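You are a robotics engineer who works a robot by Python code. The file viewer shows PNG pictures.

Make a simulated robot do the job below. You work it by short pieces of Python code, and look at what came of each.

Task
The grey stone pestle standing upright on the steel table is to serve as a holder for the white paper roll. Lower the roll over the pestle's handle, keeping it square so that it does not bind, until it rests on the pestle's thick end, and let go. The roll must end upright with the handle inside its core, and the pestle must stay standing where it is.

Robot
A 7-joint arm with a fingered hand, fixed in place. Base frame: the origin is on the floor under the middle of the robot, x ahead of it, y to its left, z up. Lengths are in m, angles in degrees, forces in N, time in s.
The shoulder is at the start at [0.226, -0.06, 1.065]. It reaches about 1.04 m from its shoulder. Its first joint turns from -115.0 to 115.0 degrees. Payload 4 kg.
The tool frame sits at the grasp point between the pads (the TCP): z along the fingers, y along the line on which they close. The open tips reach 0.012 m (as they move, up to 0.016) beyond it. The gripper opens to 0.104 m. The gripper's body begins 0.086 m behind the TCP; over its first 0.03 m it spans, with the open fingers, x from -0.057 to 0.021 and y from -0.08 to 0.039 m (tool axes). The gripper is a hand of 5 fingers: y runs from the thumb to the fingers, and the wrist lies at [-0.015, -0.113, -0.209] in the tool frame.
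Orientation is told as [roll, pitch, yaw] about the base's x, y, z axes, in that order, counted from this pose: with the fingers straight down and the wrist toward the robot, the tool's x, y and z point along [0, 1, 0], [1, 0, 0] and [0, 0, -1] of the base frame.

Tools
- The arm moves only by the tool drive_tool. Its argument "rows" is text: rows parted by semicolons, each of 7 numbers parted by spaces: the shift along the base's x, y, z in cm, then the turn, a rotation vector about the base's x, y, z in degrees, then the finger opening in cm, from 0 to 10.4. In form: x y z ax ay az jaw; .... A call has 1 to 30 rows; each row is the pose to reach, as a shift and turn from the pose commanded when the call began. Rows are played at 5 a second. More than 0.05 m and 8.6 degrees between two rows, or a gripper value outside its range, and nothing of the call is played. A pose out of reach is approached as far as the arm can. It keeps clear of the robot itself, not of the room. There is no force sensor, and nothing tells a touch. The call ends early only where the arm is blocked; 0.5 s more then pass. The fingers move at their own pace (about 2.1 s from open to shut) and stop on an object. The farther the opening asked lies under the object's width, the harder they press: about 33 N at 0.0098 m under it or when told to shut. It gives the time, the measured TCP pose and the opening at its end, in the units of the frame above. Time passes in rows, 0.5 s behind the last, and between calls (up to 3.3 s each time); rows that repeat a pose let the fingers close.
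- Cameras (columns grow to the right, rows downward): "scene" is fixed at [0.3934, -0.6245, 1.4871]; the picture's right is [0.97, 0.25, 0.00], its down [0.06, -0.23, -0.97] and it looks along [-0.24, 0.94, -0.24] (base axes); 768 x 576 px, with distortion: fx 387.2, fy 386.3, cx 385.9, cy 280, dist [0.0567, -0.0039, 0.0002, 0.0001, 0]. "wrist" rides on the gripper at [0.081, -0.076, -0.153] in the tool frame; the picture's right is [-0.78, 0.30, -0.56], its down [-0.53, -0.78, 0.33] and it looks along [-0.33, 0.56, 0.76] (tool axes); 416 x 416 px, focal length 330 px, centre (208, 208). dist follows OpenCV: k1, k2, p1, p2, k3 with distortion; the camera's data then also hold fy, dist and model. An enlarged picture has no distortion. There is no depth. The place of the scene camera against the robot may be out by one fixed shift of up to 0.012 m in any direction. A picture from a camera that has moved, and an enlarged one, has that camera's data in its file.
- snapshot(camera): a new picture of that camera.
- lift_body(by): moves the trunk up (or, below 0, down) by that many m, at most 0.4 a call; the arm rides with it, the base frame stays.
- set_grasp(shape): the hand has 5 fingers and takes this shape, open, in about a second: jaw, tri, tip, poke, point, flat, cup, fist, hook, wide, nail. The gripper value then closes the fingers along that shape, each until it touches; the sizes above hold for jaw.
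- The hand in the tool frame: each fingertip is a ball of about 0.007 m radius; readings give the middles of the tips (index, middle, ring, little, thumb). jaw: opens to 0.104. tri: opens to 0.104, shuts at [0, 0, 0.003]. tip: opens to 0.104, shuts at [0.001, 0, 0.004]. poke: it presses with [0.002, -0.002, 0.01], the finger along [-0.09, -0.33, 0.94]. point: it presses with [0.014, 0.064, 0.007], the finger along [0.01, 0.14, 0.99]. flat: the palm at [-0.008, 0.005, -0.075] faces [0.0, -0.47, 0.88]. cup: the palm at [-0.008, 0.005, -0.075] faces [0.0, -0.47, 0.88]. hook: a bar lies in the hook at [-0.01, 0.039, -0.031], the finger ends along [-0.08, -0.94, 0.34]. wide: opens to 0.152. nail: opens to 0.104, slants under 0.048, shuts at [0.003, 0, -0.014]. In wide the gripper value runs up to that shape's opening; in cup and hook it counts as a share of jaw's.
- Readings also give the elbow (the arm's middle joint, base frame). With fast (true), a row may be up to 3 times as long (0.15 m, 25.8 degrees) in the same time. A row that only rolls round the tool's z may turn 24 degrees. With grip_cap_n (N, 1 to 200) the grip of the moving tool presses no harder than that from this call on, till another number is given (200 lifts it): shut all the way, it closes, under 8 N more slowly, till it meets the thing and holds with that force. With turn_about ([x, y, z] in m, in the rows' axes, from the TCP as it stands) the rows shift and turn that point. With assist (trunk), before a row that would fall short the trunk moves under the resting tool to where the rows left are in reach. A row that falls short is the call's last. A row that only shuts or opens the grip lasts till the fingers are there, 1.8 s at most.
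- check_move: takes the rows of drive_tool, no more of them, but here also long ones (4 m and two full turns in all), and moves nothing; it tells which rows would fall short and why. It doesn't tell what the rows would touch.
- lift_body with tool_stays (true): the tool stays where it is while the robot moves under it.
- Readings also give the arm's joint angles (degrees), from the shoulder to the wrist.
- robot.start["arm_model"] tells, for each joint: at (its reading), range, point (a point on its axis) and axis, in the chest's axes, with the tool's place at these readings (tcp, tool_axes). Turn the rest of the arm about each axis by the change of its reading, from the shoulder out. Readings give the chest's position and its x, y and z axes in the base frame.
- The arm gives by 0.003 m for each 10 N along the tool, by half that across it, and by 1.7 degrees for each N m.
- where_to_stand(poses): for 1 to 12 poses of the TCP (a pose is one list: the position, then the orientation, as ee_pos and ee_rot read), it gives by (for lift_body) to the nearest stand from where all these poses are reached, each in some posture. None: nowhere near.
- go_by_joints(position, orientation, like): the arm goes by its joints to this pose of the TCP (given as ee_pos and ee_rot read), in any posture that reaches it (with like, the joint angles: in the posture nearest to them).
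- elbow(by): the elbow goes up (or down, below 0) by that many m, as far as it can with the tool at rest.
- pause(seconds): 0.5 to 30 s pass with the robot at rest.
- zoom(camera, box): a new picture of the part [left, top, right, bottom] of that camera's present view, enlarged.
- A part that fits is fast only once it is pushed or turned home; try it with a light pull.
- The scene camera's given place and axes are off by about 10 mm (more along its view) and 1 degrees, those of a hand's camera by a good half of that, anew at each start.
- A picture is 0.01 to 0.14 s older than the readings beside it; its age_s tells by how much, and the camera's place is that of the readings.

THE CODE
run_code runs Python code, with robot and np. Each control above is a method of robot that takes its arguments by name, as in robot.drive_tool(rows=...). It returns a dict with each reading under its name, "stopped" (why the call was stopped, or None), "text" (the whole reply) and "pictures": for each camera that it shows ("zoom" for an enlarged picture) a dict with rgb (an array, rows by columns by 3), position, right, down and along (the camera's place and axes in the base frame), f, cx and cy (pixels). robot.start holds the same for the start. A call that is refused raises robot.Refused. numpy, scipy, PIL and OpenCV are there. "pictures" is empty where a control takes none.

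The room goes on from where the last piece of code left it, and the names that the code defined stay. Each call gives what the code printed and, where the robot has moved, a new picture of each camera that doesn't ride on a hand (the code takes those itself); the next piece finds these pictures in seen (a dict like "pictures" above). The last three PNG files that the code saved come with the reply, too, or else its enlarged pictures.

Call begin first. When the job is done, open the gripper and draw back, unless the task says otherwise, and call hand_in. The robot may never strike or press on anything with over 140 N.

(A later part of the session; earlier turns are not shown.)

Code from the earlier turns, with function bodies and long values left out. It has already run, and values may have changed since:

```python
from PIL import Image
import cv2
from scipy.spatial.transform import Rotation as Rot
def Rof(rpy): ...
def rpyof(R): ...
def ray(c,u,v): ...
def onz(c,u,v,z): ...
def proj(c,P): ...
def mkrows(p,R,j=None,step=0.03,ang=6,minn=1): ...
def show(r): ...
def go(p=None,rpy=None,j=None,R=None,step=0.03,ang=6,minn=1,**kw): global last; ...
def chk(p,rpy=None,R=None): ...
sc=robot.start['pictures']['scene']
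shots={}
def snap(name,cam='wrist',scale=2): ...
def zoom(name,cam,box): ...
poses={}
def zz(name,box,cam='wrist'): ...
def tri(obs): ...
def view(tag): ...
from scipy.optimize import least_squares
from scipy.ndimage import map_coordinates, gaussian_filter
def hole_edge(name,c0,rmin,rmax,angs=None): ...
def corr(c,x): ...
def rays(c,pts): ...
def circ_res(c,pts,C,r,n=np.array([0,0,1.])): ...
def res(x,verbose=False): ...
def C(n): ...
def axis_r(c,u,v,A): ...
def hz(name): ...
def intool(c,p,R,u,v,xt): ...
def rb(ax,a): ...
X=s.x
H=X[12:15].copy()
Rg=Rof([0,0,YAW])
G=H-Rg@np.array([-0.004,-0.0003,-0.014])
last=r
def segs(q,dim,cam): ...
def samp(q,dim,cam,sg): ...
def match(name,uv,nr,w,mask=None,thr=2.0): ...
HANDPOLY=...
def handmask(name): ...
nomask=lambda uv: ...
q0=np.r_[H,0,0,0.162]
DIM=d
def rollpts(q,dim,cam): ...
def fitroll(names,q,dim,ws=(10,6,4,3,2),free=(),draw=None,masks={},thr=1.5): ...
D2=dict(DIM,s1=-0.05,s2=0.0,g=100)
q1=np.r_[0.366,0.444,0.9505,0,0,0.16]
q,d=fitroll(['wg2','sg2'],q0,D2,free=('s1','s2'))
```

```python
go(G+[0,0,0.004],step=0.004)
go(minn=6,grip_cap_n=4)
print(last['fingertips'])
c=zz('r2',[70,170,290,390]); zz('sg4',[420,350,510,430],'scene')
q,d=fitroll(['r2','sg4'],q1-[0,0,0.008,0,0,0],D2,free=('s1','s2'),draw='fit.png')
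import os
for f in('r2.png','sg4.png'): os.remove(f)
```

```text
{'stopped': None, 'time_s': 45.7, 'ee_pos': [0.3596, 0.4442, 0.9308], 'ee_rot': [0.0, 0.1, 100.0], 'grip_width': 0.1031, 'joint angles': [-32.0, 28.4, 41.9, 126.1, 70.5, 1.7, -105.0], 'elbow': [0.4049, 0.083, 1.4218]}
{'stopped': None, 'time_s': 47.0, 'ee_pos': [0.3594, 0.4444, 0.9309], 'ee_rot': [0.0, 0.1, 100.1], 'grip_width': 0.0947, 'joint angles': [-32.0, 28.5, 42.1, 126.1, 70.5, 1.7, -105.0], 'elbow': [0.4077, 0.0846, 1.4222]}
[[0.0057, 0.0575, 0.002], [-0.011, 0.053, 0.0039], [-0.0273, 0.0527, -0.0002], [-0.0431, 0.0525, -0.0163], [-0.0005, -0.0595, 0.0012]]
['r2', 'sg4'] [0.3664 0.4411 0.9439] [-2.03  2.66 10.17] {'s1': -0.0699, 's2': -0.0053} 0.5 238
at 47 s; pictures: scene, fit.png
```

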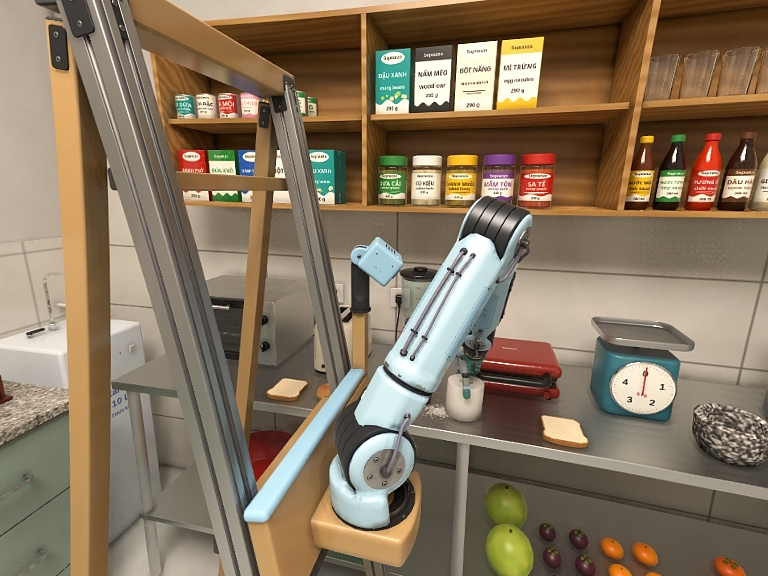

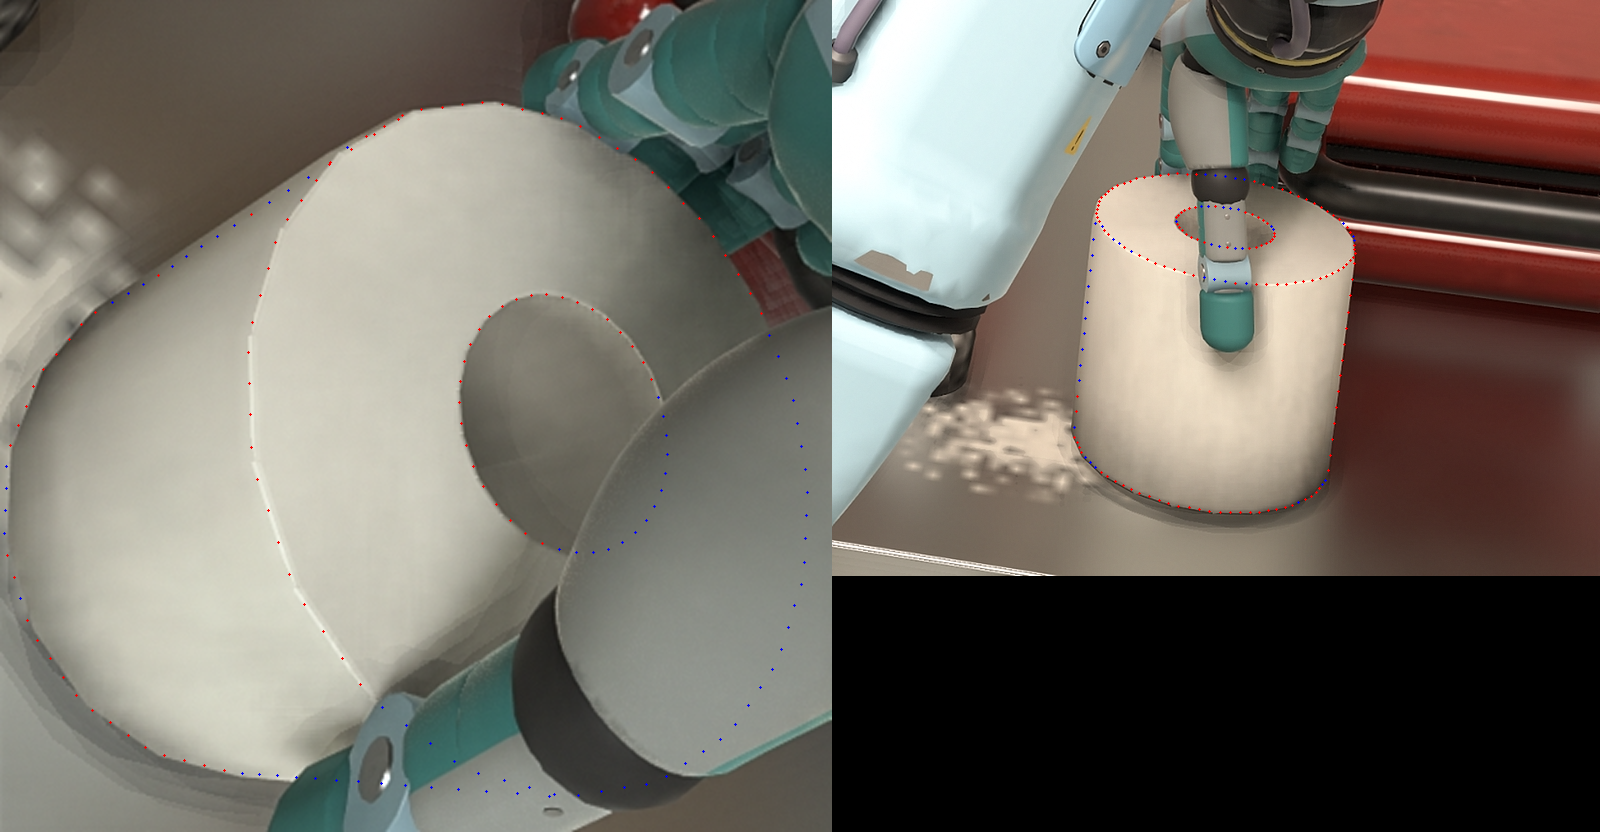

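```python
k=[10]
def meas(qinit,scene=True,free=('s1','s2'),draw='fit.png',ws=(10,6,4,3,2),d0=None):
    k[0]+=1; a,b='r%d'%k[0],'sg%d'%k[0]
    zz(a,[60,165,290,395]); ns=[a]; os.remove(a+'.png')
    if scene:
        u,v=proj(corr(sc,X[6:12]),np.array(qinit[:3])-[0,0,0.07])[0]
        zz(b,[u-56,v-42,u+56,v+42],'scene'); ns.append(b); os.remove(b+'.png')
    q,d=fitroll(ns,qinit,d0 or D2,free=free,draw=draw,ws=ws)
    p,R=poses[a]; print('in tool',R.T@(q[:3]-p))
    return q,d
for i in range(2):
    last=robot.pause(seconds=2); print(last['grip_width'],last['fingertips'])
    q,d=meas(q)
```

```text
0.0946 [[0.0057, 0.0575, 0.002], [-0.0112, 0.0535, 0.0042], [-0.0273, 0.0527, -0.0002], [-0.0431, 0.0525, -0.0163], [-0.0005, -0.0595, 0.0012]]
['r11', 'sg11'] [0.366  0.4417 0.9435] [-2.21  2.68 16.23] {'s1': -0.066, 's2': 0.0003} 0.56 240
in tool [-0.006  -0.0038 -0.0125]
0.0946 [[0.0057, 0.0575, 0.002], [-0.0112, 0.0535, 0.0042], [-0.0273, 0.0527, -0.0002], [-0.0431, 0.0525, -0.0163], [-0.0005, -0.0595, 0.0012]]
['r12', 'sg12'] [0.3661 0.4414 0.9437] [-2.17  2.76 17.22] {'s1': -0.0696, 's2': 0.0002} 0.56 248
in tool [-0.0061 -0.0041 -0.0126]
at 51 s; pictures: scene, fit.png
```

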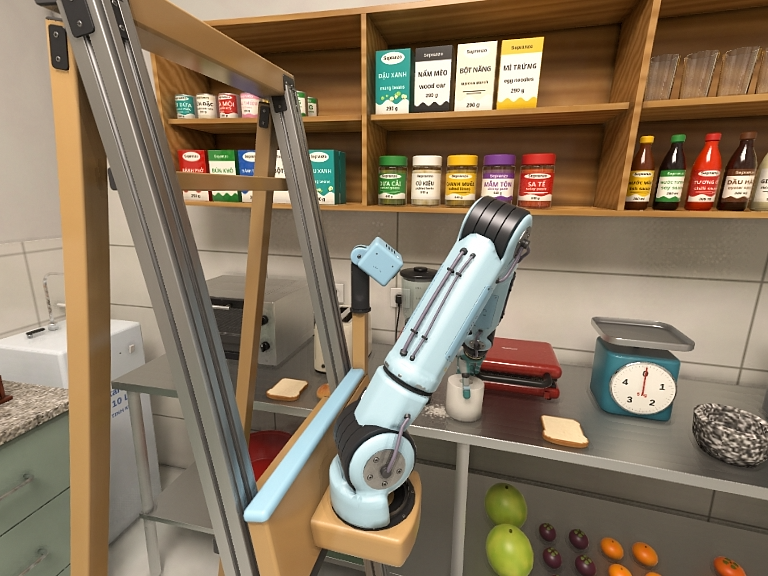

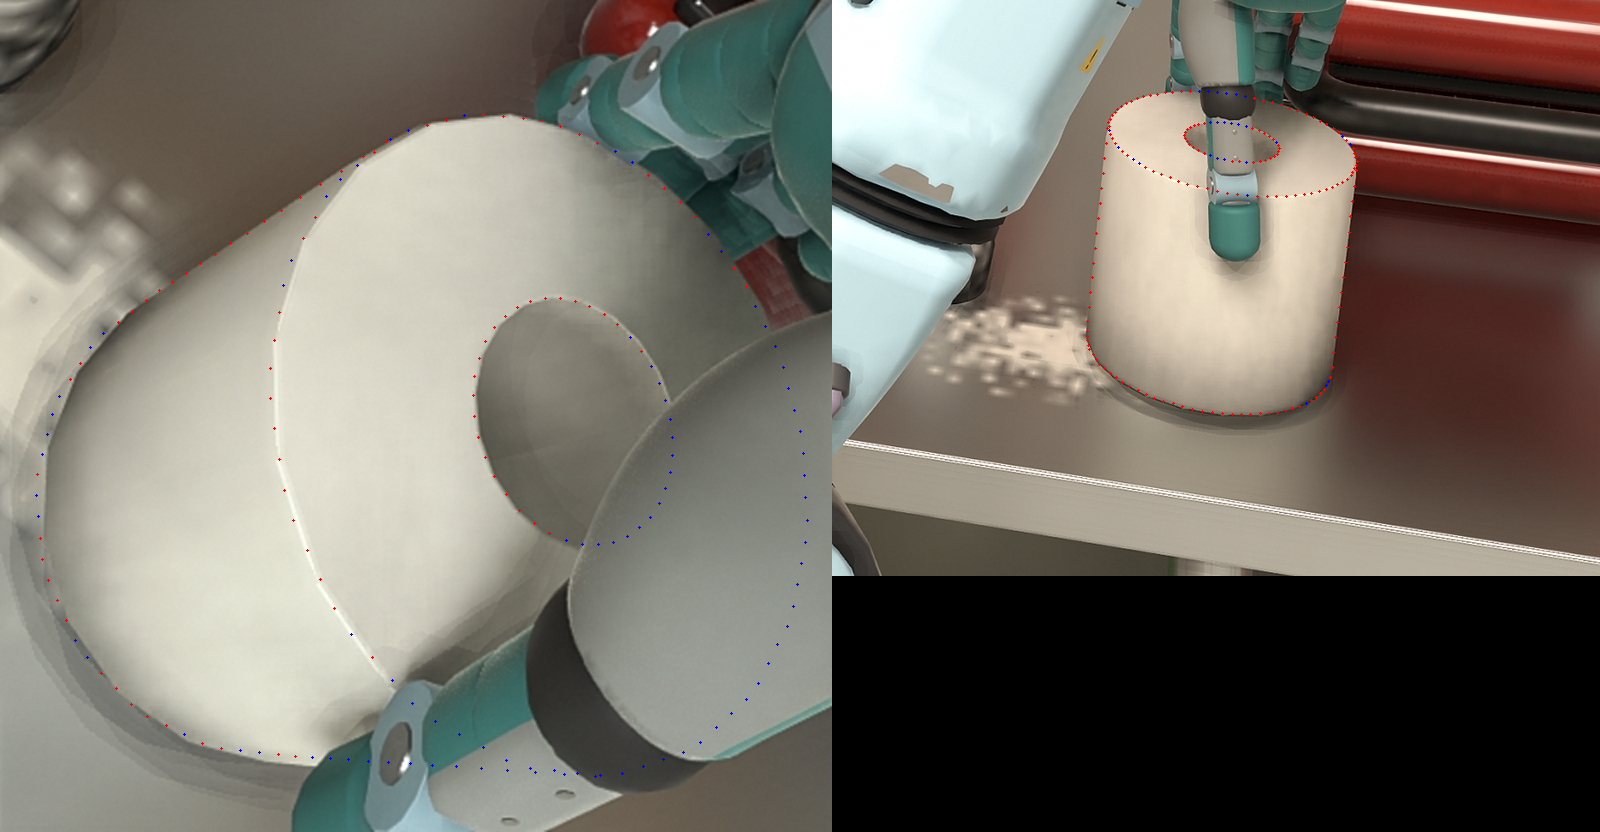

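```python
go(G+[0,0,0.002],step=0.002)
go(j=10.6,minn=3); print(last['fingertips'])
q,d=meas(q,draw='fitA.png')
go(j=12.0,minn=4); print(last['fingertips'])
q,d=meas(np.r_[q[:2],0.94,0,0,0.16],d0=dict(D2,s1=0),draw='fitB.png')
```

```text
{'stopped': None, 'time_s': 51.8, 'ee_pos': [0.3599, 0.4444, 0.9298], 'ee_rot': [0.1, 0.1, 100.1], 'grip_width': 0.0946, 'joint angles': [-30.8, 29.1, 43.5, 126.3, 70.5, 0.9, -105.4], 'elbow': [0.4096, 0.0833, 1.4227]}
{'stopped': None, 'time_s': 53.6, 'ee_pos': [0.3606, 0.4419, 0.9285], 'ee_rot': [0.0, 0.1, 100.1], 'grip_width': 0.1022, 'joint angles': [-30.9, 29.1, 43.4, 126.3, 70.5, 0.8, -105.4], 'elbow': [0.411, 0.0823, 1.4216]}
[[0.0061, 0.062, 0.0006], [-0.0106, 0.0609, 0.0033], [-0.0265, 0.0612, -0.0002], [-0.0428, 0.0546, -0.0179], [-0.0005, -0.0631, 0.0001]]
['r13', 'sg13'] [0.3661 0.4432 0.9405] [-0.05  0.07 11.1 ] {'s1': -0.0091, 's2': 0.002} 0.4 245
in tool [-0.0057  0.0003 -0.012 ]
{'stopped': None, 'time_s': 56.0, 'ee_pos': [0.3604, 0.4421, 0.9281], 'ee_rot': [0.0, 0.1, 100.1], 'grip_width': 0.121, 'joint angles': [-30.5, 29.4, 44.0, 126.3, 70.4, 0.4, -105.5], 'elbow': [0.4143, 0.0826, 1.4205]}
[[0.0058, 0.0663, -0.0013], [-0.011, 0.0675, -0.0008], [-0.0276, 0.0681, -0.0048], [-0.043, 0.0648, -0.0256], [-0.0002, -0.0667, -0.0033]]
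['r14', 'sg14'] [0.3662 0.4433 0.9405] [ 0.19  0.19 10.14] {'s1': -0.0011, 's2': 0.0022} 0.43 265
in tool [-0.0059  0.0001 -0.0124]
at 56 s; pictures: scene, fitA.png, fitB.png
```

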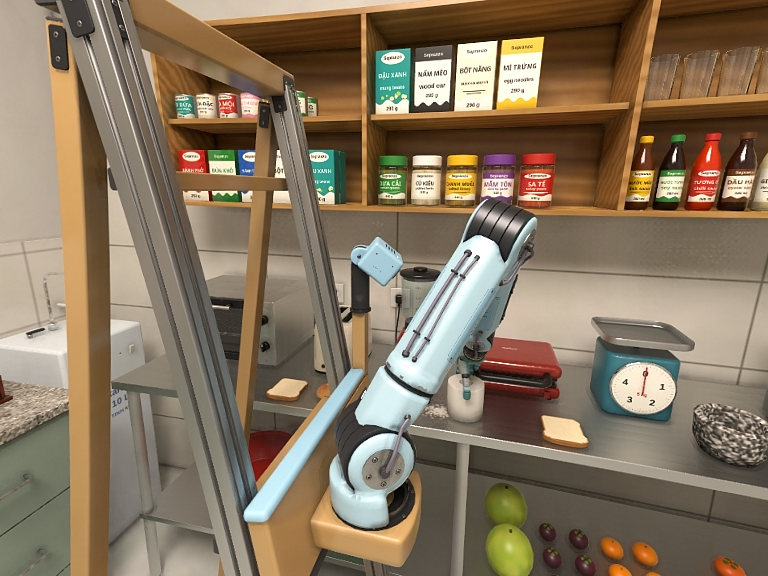

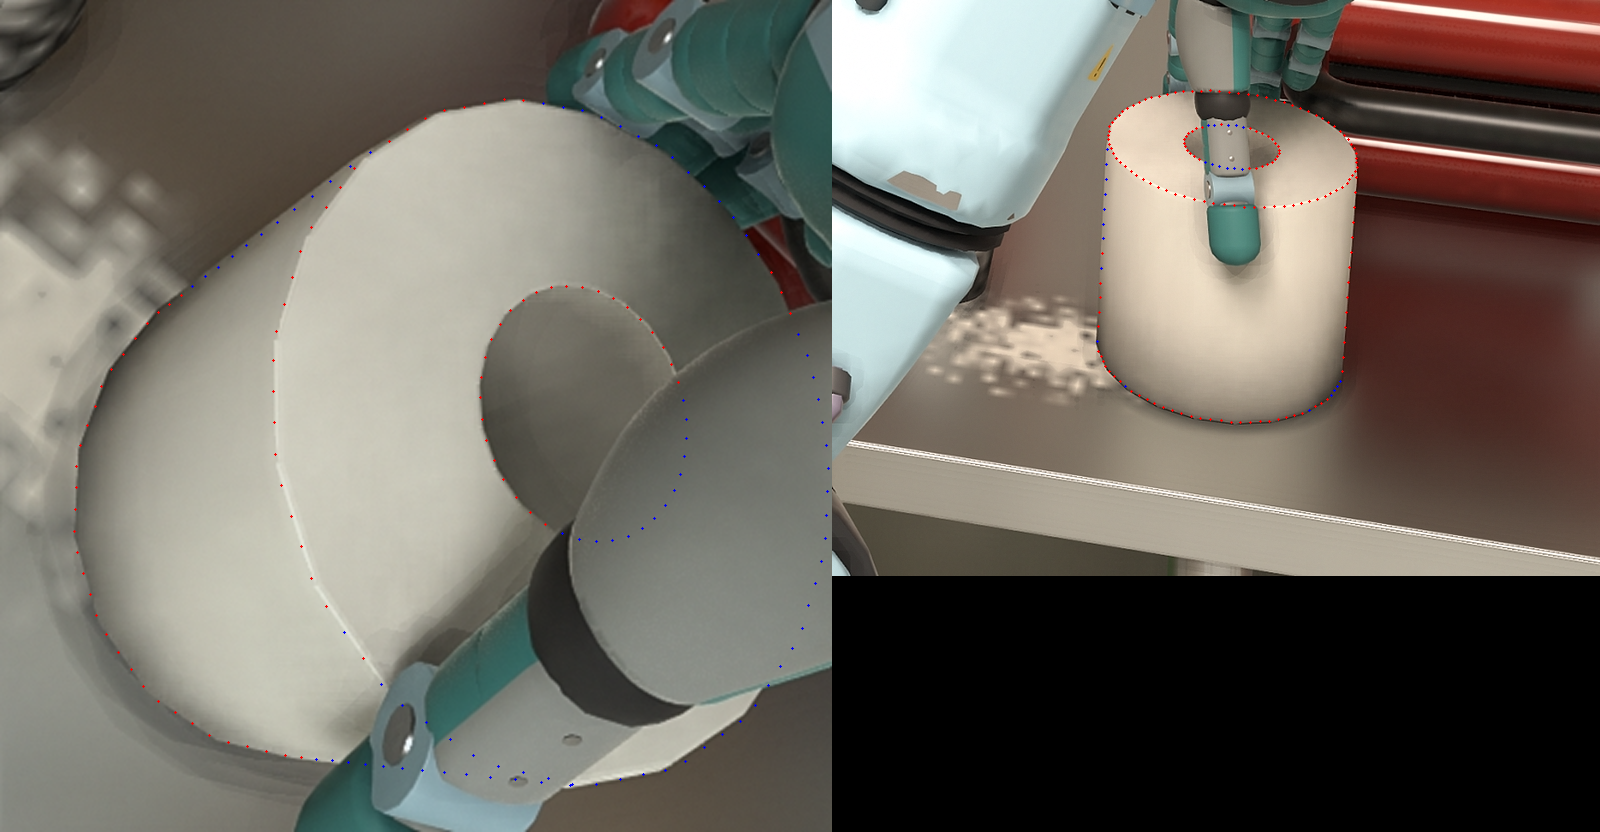

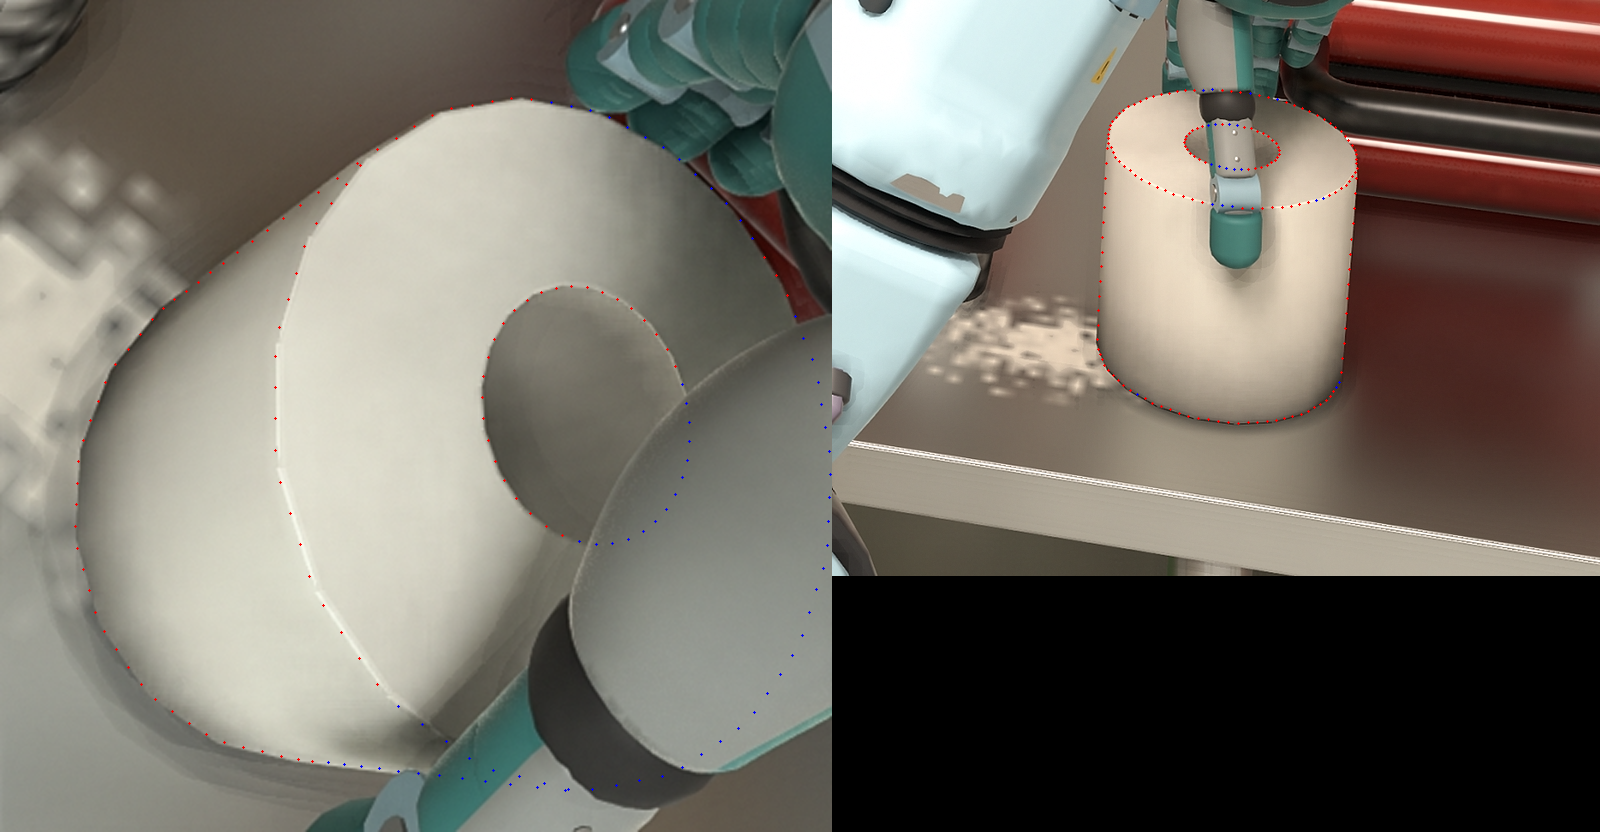

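```python
H2=q[:3].copy()
G=H2-Rg@np.array([-0.005,0.0,-0.014]); print(G)
go(G,step=0.003,minn=2)
go(j=10.1,minn=8,grip_cap_n=4); print(last['fingertips'])
q,d=meas(q,d0=dict(D2,s1=-0.02),draw='fitA.png')
last=robot.pause(seconds=2); print(last['grip_width'],last['fingertips'])
q,d=meas(q,d0=d,draw='fitB.png')
```

```text
[0.3613 0.4424 0.9265]
{'stopped': None, 'time_s': 56.8, 'ee_pos': [0.3595, 0.4431, 0.9271], 'ee_rot': [0.0, 0.1, 100.1], 'grip_width': 0.1207, 'joint angles': [-29.7, 29.7, 44.8, 126.5, 70.2, 0.0, -105.6], 'elbow': [0.417, 0.0811, 1.4189]}
{'stopped': None, 'time_s': 59.3, 'ee_pos': [0.3598, 0.4428, 0.9272], 'ee_rot': [0.0, 0.0, 100.1], 'grip_width': 0.1069, 'joint angles': [-29.5, 29.7, 44.9, 126.5, 70.2, 0.0, -105.6], 'elbow': [0.4175, 0.0799, 1.416]}
[[0.0059, 0.0583, 0.0035], [-0.0114, 0.058, 0.0033], [-0.0273, 0.0542, -0.0002], [-0.0432, 0.0528, -0.0171], [0.0002, -0.0592, 0.0009]]
['r15', 'sg15'] [0.3675 0.441  0.9399] [ 0.23  0.17 10.79] {'s1': -0.0339, 's2': 0.0045} 0.45 267
in tool [-0.0072 -0.0032 -0.0127]
0.105 [[0.0066, 0.0577, 0.0028], [-0.0114, 0.058, 0.0033], [-0.0273, 0.0542, -0.0002], [-0.0432, 0.0528, -0.0171], [0.0002, -0.0592, 0.0009]]
['r16', 'sg16'] [0.3683 0.4399 0.94  ] [ 0.34  0.14 11.72] {'s1': -0.0585, 's2': 0.0032} 0.48 269
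in tool [-0.0077 -0.0044 -0.0126]
at 61 s; pictures: scene, fitA.png, fitB.png
```

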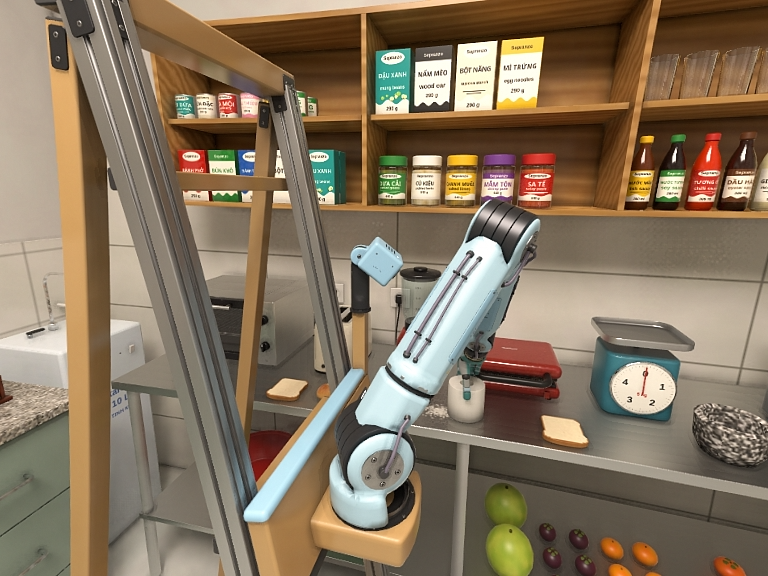

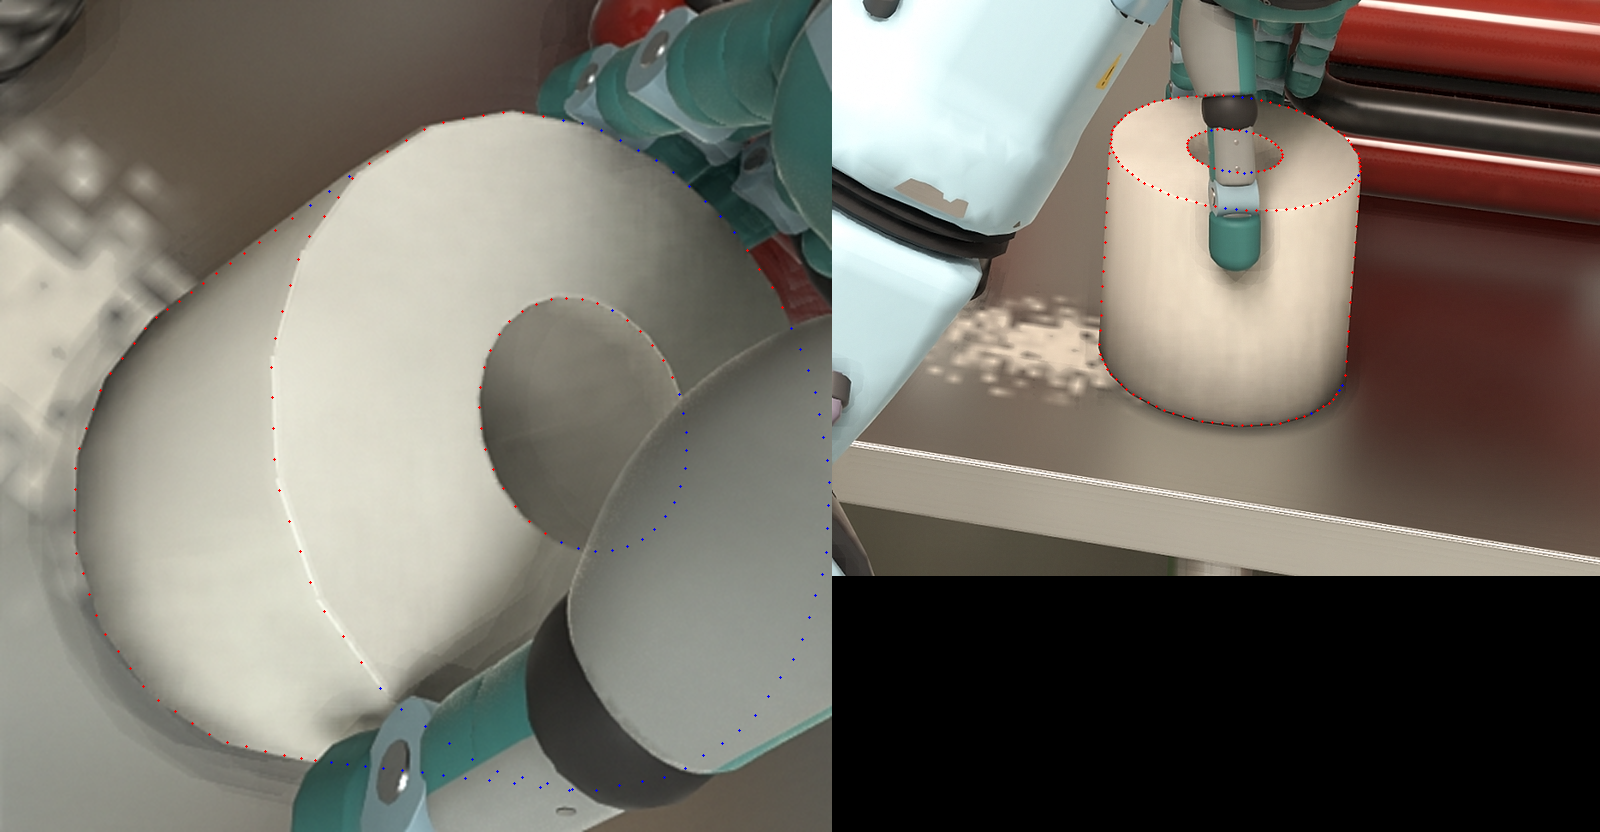

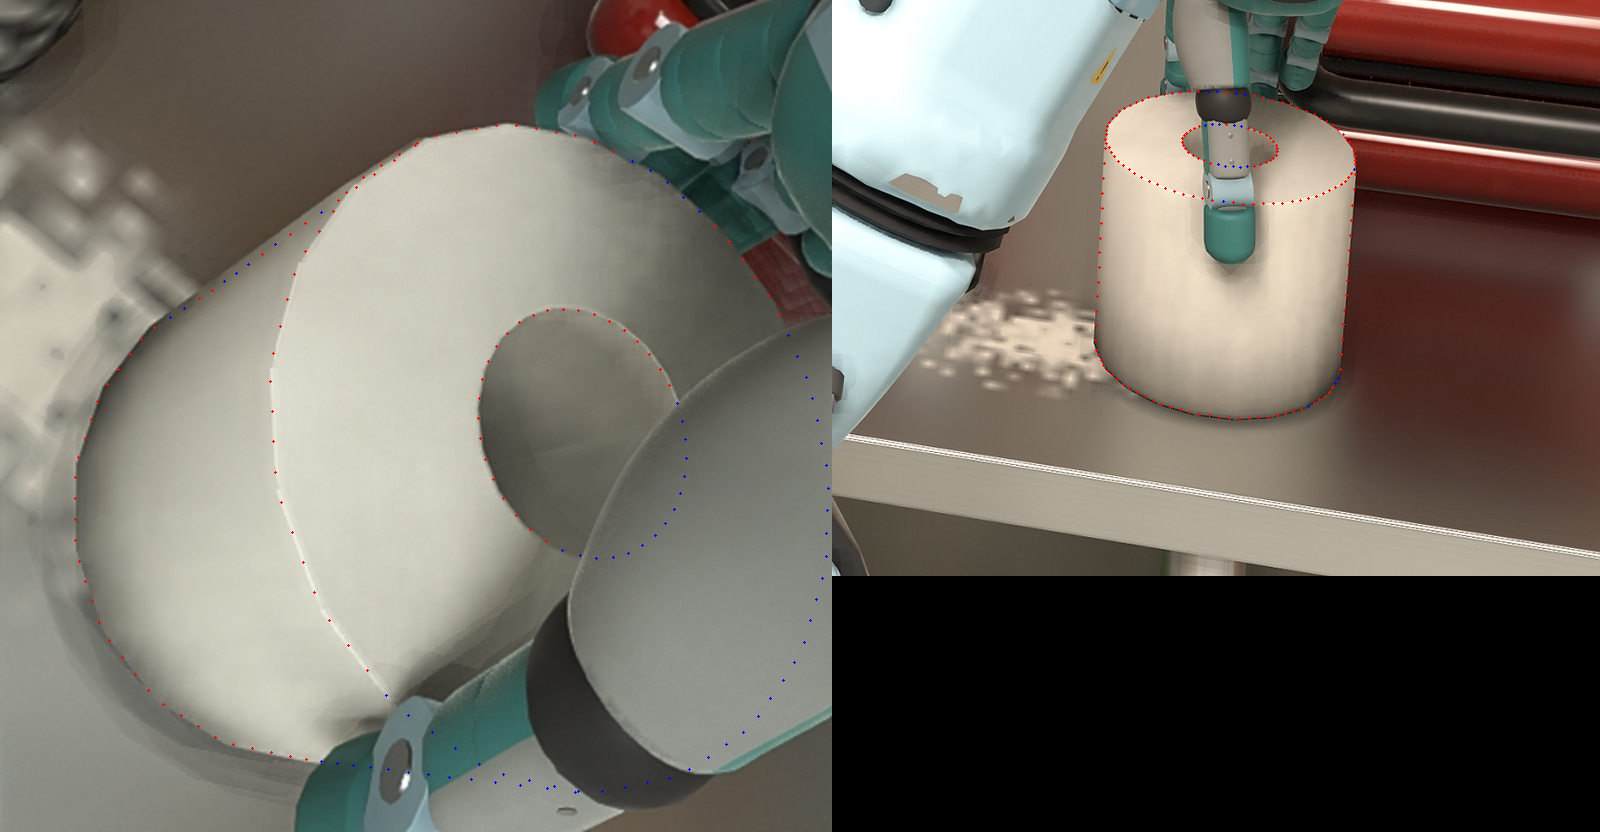

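```python
last=robot.pause(seconds=3); print(last['grip_width'],last['fingertips'])
q,d=meas(q,d0=d,draw=None)
go(G+[0,0,0.015],step=0.003); print(last['fingertips'])
q,d=meas(q+[0,0,0.014,0,0,0],d0=d,draw='fitA.png')
last=robot.pause(seconds=4); print(last['grip_width'],last['fingertips'])
q,d=meas(q,d0=d,draw='fitB.png')
```

```text
0.0981 [[0.0049, 0.0542, 0.0037], [-0.0111, 0.0541, 0.0043], [-0.0286, 0.0503, 0.0009], [-0.042, 0.0449, -0.0129], [0.0008, -0.06, 0.0003]]
['r17', 'sg17'] [0.3678 0.4406 0.9403] [-0.21  0.05 12.36] {'s1': -0.042, 's2': 0.0096} 0.46 259
in tool [-0.0068 -0.0028 -0.0125]
{'stopped': None, 'time_s': 66.1, 'ee_pos': [0.3614, 0.4423, 0.9408], 'ee_rot': [0.2, 0.1, 100.0], 'grip_width': 0.0913, 'joint angles': [-35.9, 25.4, 36.6, 126.0, 70.6, 5.5, -103.5], 'elbow': [0.384, 0.0817, 1.4335]}
[[0.0057, 0.0528, 0.0028], [-0.0111, 0.0541, 0.0043], [-0.0286, 0.0503, 0.0009], [-0.042, 0.0449, -0.0129], [-0.0001, -0.0591, 0.0011]]
['r18', 'sg18'] [0.3682 0.4403 0.9532] [-0.03  0.74 11.8 ] {'s1': -0.0393, 's2': 0.013} 0.57 242
in tool [-0.0063 -0.0032 -0.0124]
0.092 [[0.006, 0.0525, 0.0039], [-0.0111, 0.0541, 0.0043], [-0.0286, 0.0503, 0.0009], [-0.042, 0.0449, -0.0129], [-0.0001, -0.0586, 0.0018]]
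['r19', 'sg19'] [0.3668 0.4326 0.9575] [ 1.82 -0.03 12.21] {'s1': -0.0527, 's2': 0.0234} 0.46 129
in tool [-0.0038 -0.0111 -0.0164]
at 70 s; pictures: scene, fitA.png, fitB.png
```

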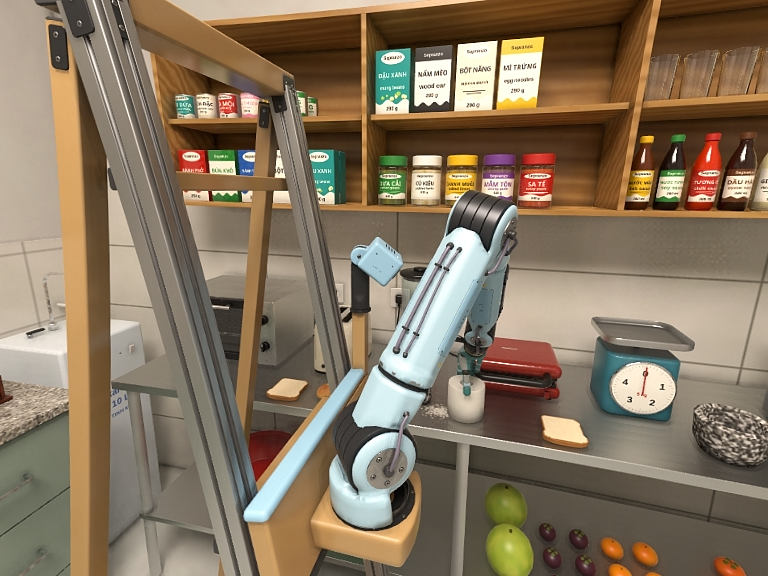

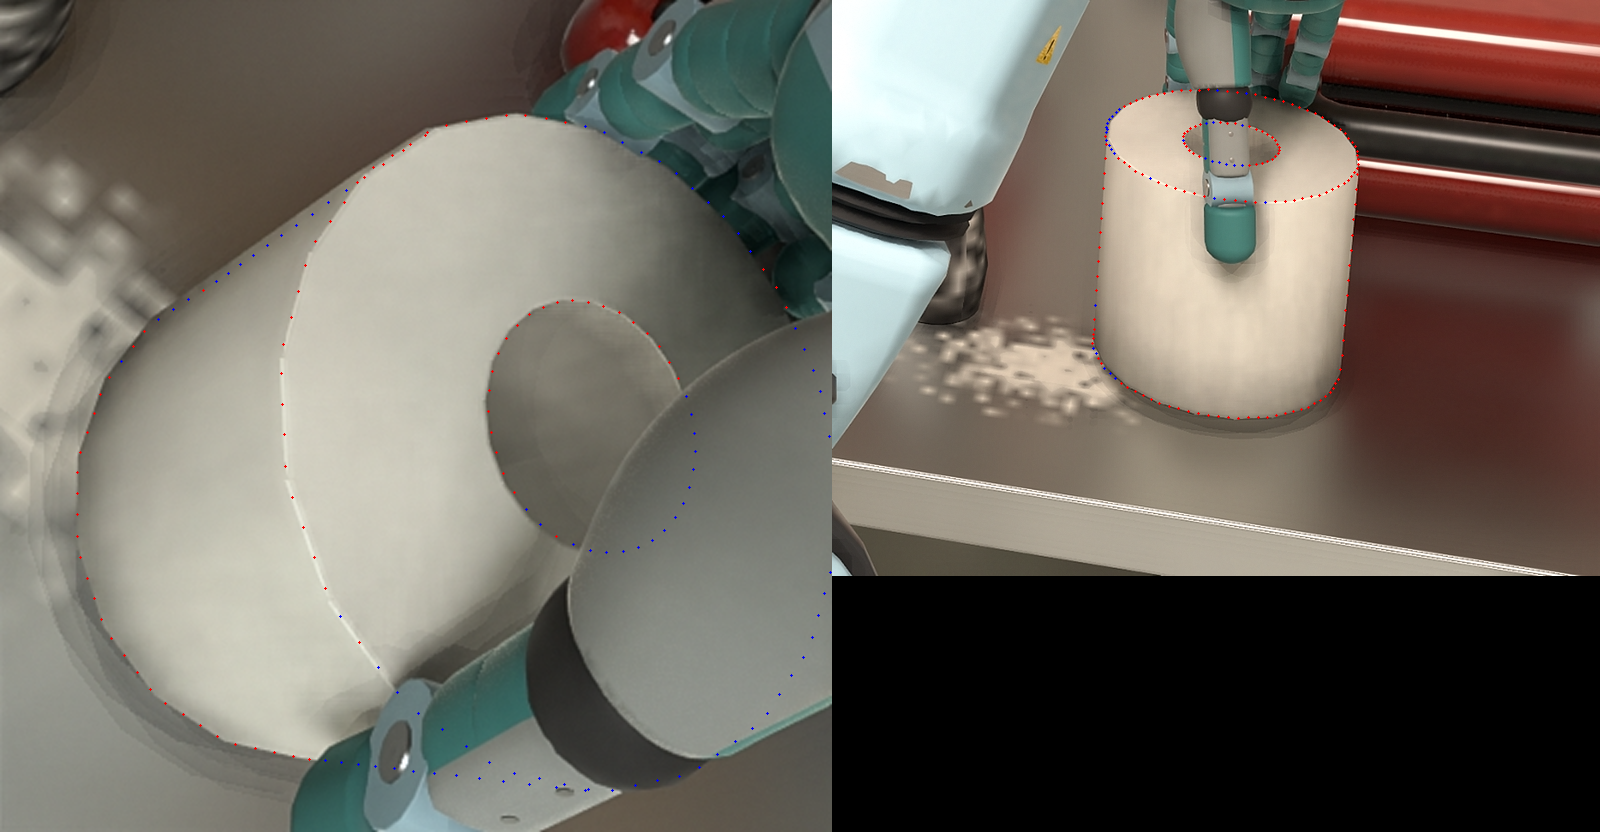

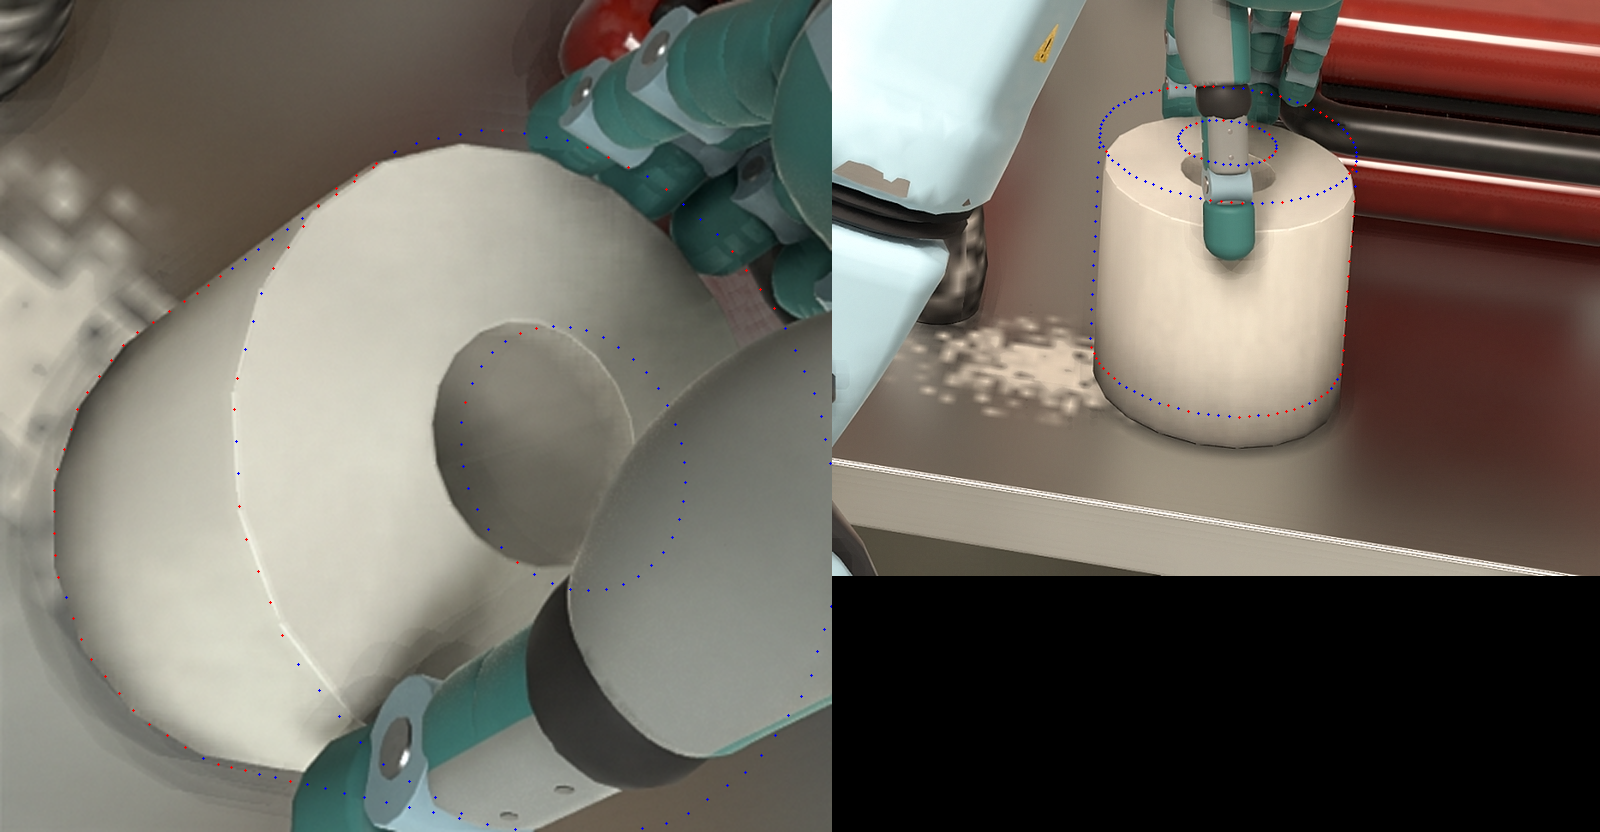

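```python
go(j=12.6,minn=4)
q,d=meas(np.r_[0.368,0.440,0.940,0,0,0.2],d0=dict(D2,s1=0),draw='fitA.png')
H2=q[:3].copy()
G=np.r_[H2[:2],0.940]-Rg@np.array([-0.006,-0.001,-0.017]); print(G)
go(G,step=0.004,minn=2)
go(j=9.0,minn=10,grip_cap_n=10); print(last['fingertips'])
q,d=meas(q,d0=dict(D2,s1=-0.05),draw=None)
last=robot.pause(seconds=4); print(last['grip_width'],last['fingertips'])
q,d=meas(q,d0=d,draw='fitB.png')
```

```text
{'stopped': None, 'time_s': 72.5, 'ee_pos': [0.3612, 0.4428, 0.9408], 'ee_rot': [0.1, 0.1, 100.0], 'grip_width': 0.125, 'joint angles': [-36.1, 25.3, 36.4, 126.0, 70.5, 5.6, -103.3], 'elbow': [0.3821, 0.0845, 1.4365]}
['r20', 'sg20'] [0.368  0.439  0.9407] [ 0.17  0.14 12.07] {'s1': -0.003, 's2': 0.0032} 0.42 276
in tool [-0.006  -0.005   0.0001]
[0.3619 0.4389 0.923 ]
{'stopped': None, 'time_s': 74.0, 'ee_pos': [0.3606, 0.4387, 0.9227], 'ee_rot': [0.1, 0.1, 99.9], 'grip_width': 0.125, 'joint angles': [-25.4, 32.5, 50.3, 127.1, 76.3, -3.7, -113.5], 'elbow': [0.4344, 0.0746, 1.4083]}
{'stopped': None, 'time_s': 76.7, 'ee_pos': [0.3596, 0.4383, 0.9249], 'ee_rot': [0.2, 0.1, 100.0], 'grip_width': 0.099, 'joint angles': [-25.8, 32.2, 49.7, 127.0, 76.6, -3.2, -113.6], 'elbow': [0.4382, 0.0771, 1.4113]}
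[[0.0057, 0.0597, 0.0019], [-0.0108, 0.0608, 0.0029], [-0.0286, 0.0566, -0.0001], [-0.0434, 0.0548, -0.0183], [-0.0004, -0.0612, 0.0017]]
['r21', 'sg21'] [0.3683 0.4366 0.9411] [-0.04  0.14 14.76] {'s1': -0.0447, 's2': 0.002} 0.43 244
in tool [-0.0082 -0.0032 -0.0162]
0.1066 [[0.0057, 0.0597, 0.0019], [-0.0108, 0.0608, 0.0029], [-0.0286, 0.0566, -0.0001], [-0.0434, 0.0548, -0.0183], [-0.0015, -0.0607, 0.0013]]
['r22', 'sg22'] [0.3681 0.4368 0.9409] [-0.33  0.04 14.75] {'s1': -0.0526, 's2': 0.0013} 0.46 240
in tool [-0.0082 -0.0029 -0.0161]
at 81 s; pictures: scene, fitA.png, fitB.png
```

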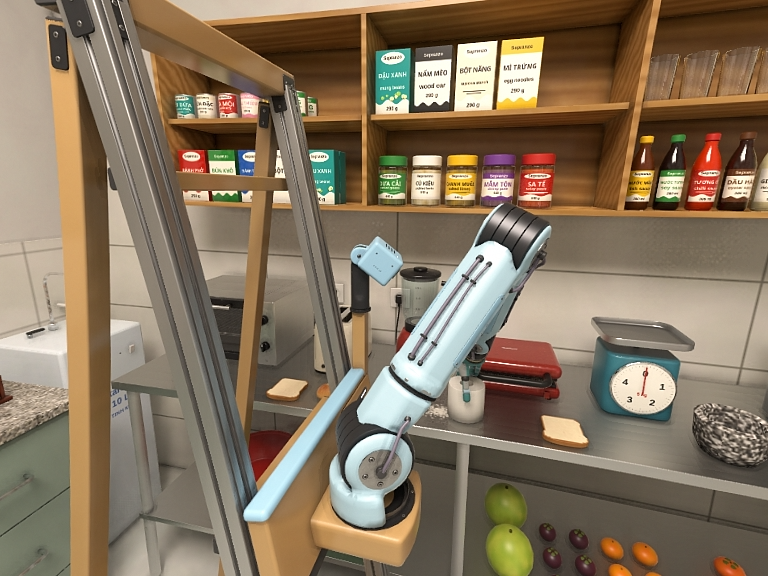

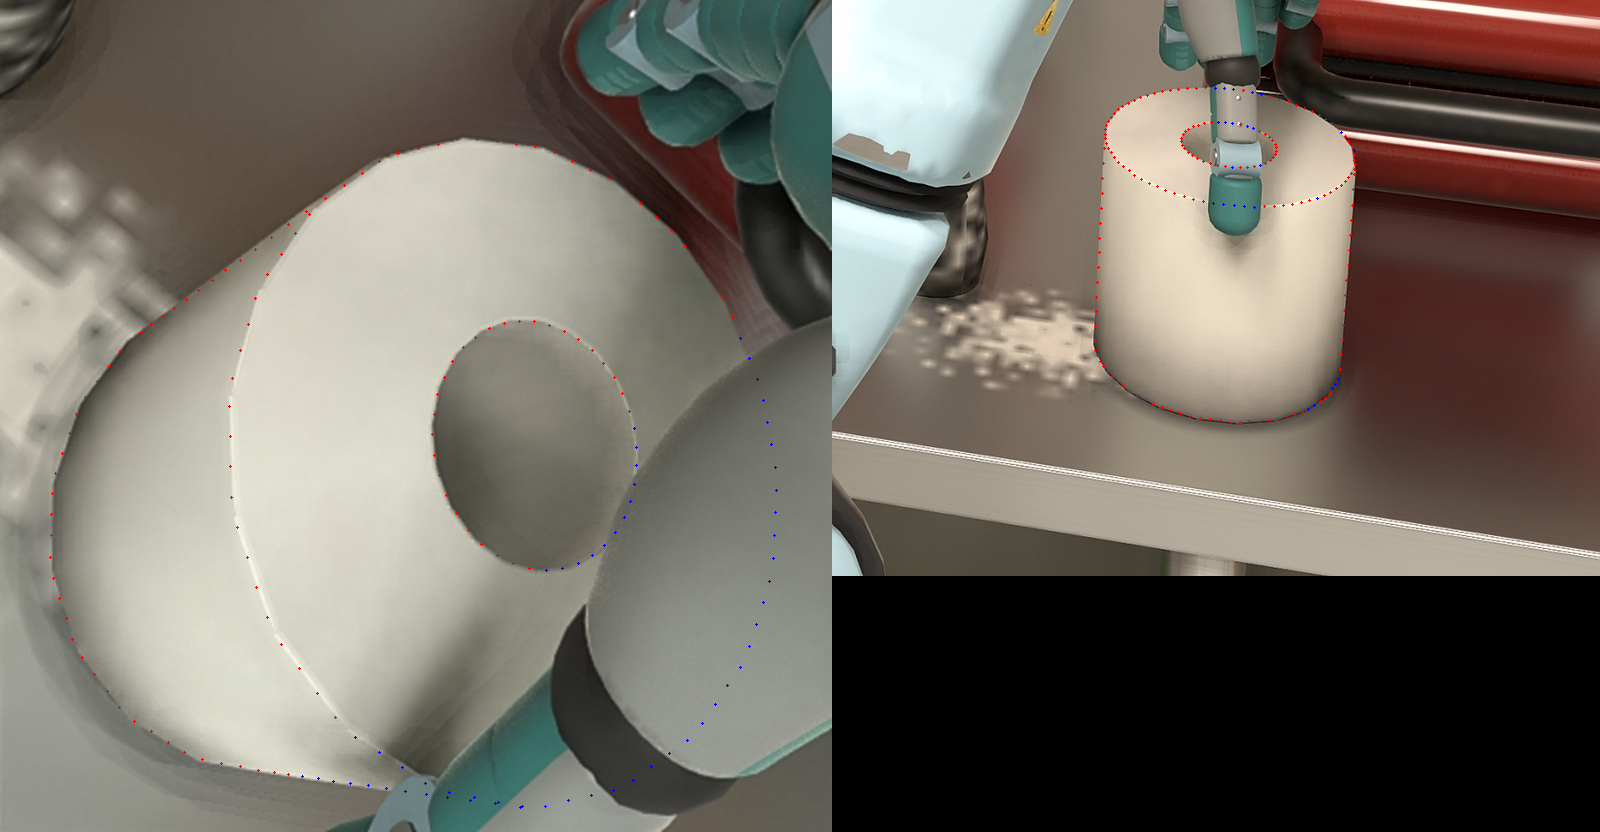

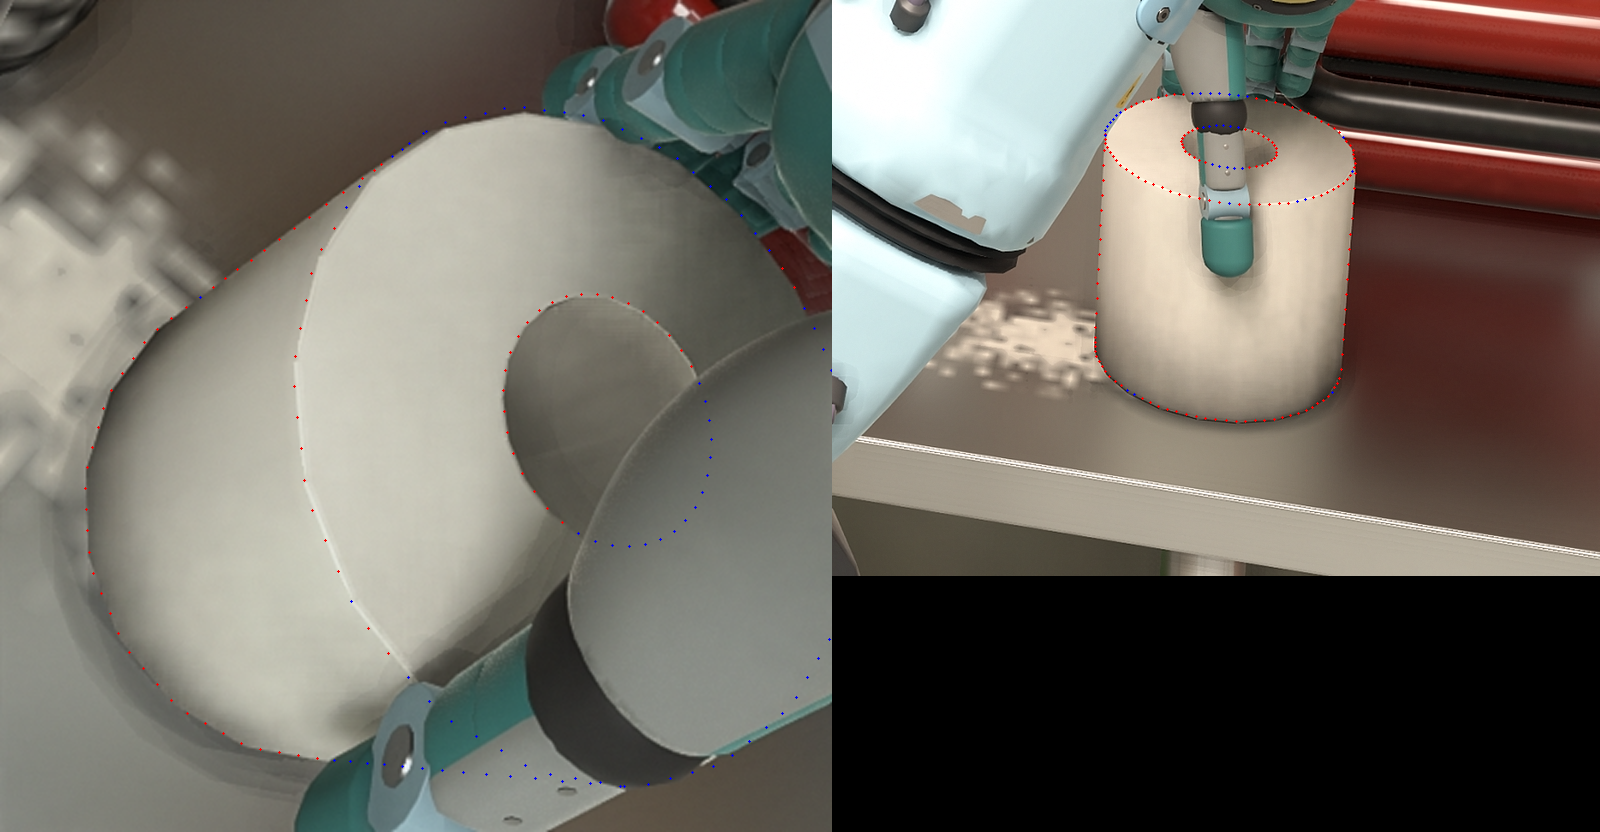

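```python
go(G+[0,0,0.008],step=0.002); print(last['fingertips'])
q,d=meas(q+[0,0,0.006,0,0,0],d0=d,draw=None)
for i in range(4):
    last=robot.pause(seconds=5); print(last['time_s'],last['grip_width'],last['fingertips'])
    q,d=meas(q,d0=d,draw='fitB.png')
```

```text
{'stopped': None, 'time_s': 82.2, 'ee_pos': [0.3622, 0.4386, 0.9298], 'ee_rot': [0.2, 0.1, 99.9], 'grip_width': 0.1059, 'joint angles': [-29.9, 28.9, 43.9, 126.8, 78.2, 1.0, -113.5], 'elbow': [0.4122, 0.0801, 1.4238]}
[[0.0061, 0.0581, 0.0028], [-0.0108, 0.0608, 0.0029], [-0.0286, 0.0566, -0.0001], [-0.0434, 0.0548, -0.0183], [-0.0002, -0.0609, 0.0011]]
['r23', 'sg23'] [0.3705 0.4362 0.9442] [-0.4   4.12 12.91] {'s1': -0.0635, 's2': 0.0069} 0.54 255
in tool [-0.0077 -0.0039 -0.0144]
87.2 0.1051 [[0.0058, 0.0589, 0.0033], [-0.0108, 0.0608, 0.0029], [-0.0286, 0.0566, -0.0001], [-0.0434, 0.0548, -0.0183], [-0.0002, -0.0609, 0.0011]]
['r24', 'sg24'] [0.3698 0.4367 0.9436] [ 0.69  3.29 13.35] {'s1': -0.06, 's2': 0.005} 0.53 268
in tool [-0.0073 -0.0037 -0.0141]
92.2 0.1049 [[0.0058, 0.0589, 0.0033], [-0.0108, 0.0608, 0.0029], [-0.0286, 0.0566, -0.0001], [-0.0434, 0.0548, -0.0183], [-0.0002, -0.0609, 0.0011]]
['r25', 'sg25'] [0.37   0.4369 0.9436] [ 0.73  3.2  13.55] {'s1': -0.0632, 's2': 0.0063} 0.49 265
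in tool [-0.0076 -0.0036 -0.014 ]
97.2 0.0962 [[0.0054, 0.0563, 0.004], [-0.0113, 0.0534, 0.0055], [-0.0281, 0.0511, 0.0006], [-0.0432, 0.051, -0.0165], [-0.0006, -0.055, 0.0034]]
['r26', 'sg26'] [0.3696 0.439  0.9429] [ 1.24  2.45 13.34] {'s1': -0.0905, 's2': 0.0066} 0.42 274
in tool [-0.0077 -0.0014 -0.0133]
102.2 0.0976 [[0.0054, 0.0563, 0.004], [-0.0103, 0.0531, 0.0042], [-0.0284, 0.0499, 0.0016], [-0.0432, 0.051, -0.0165], [-0.0009, -0.0556, 0.0031]]
['r27', 'sg27'] [0.3702 0.4381 0.9426] [ 0.98  1.99 13.84] {'s1': -0.0958, 's2': 0.0063} 0.47 275
in tool [-0.008  -0.0023 -0.013 ]
at 102 s; pictures: scene, fitB.png
```

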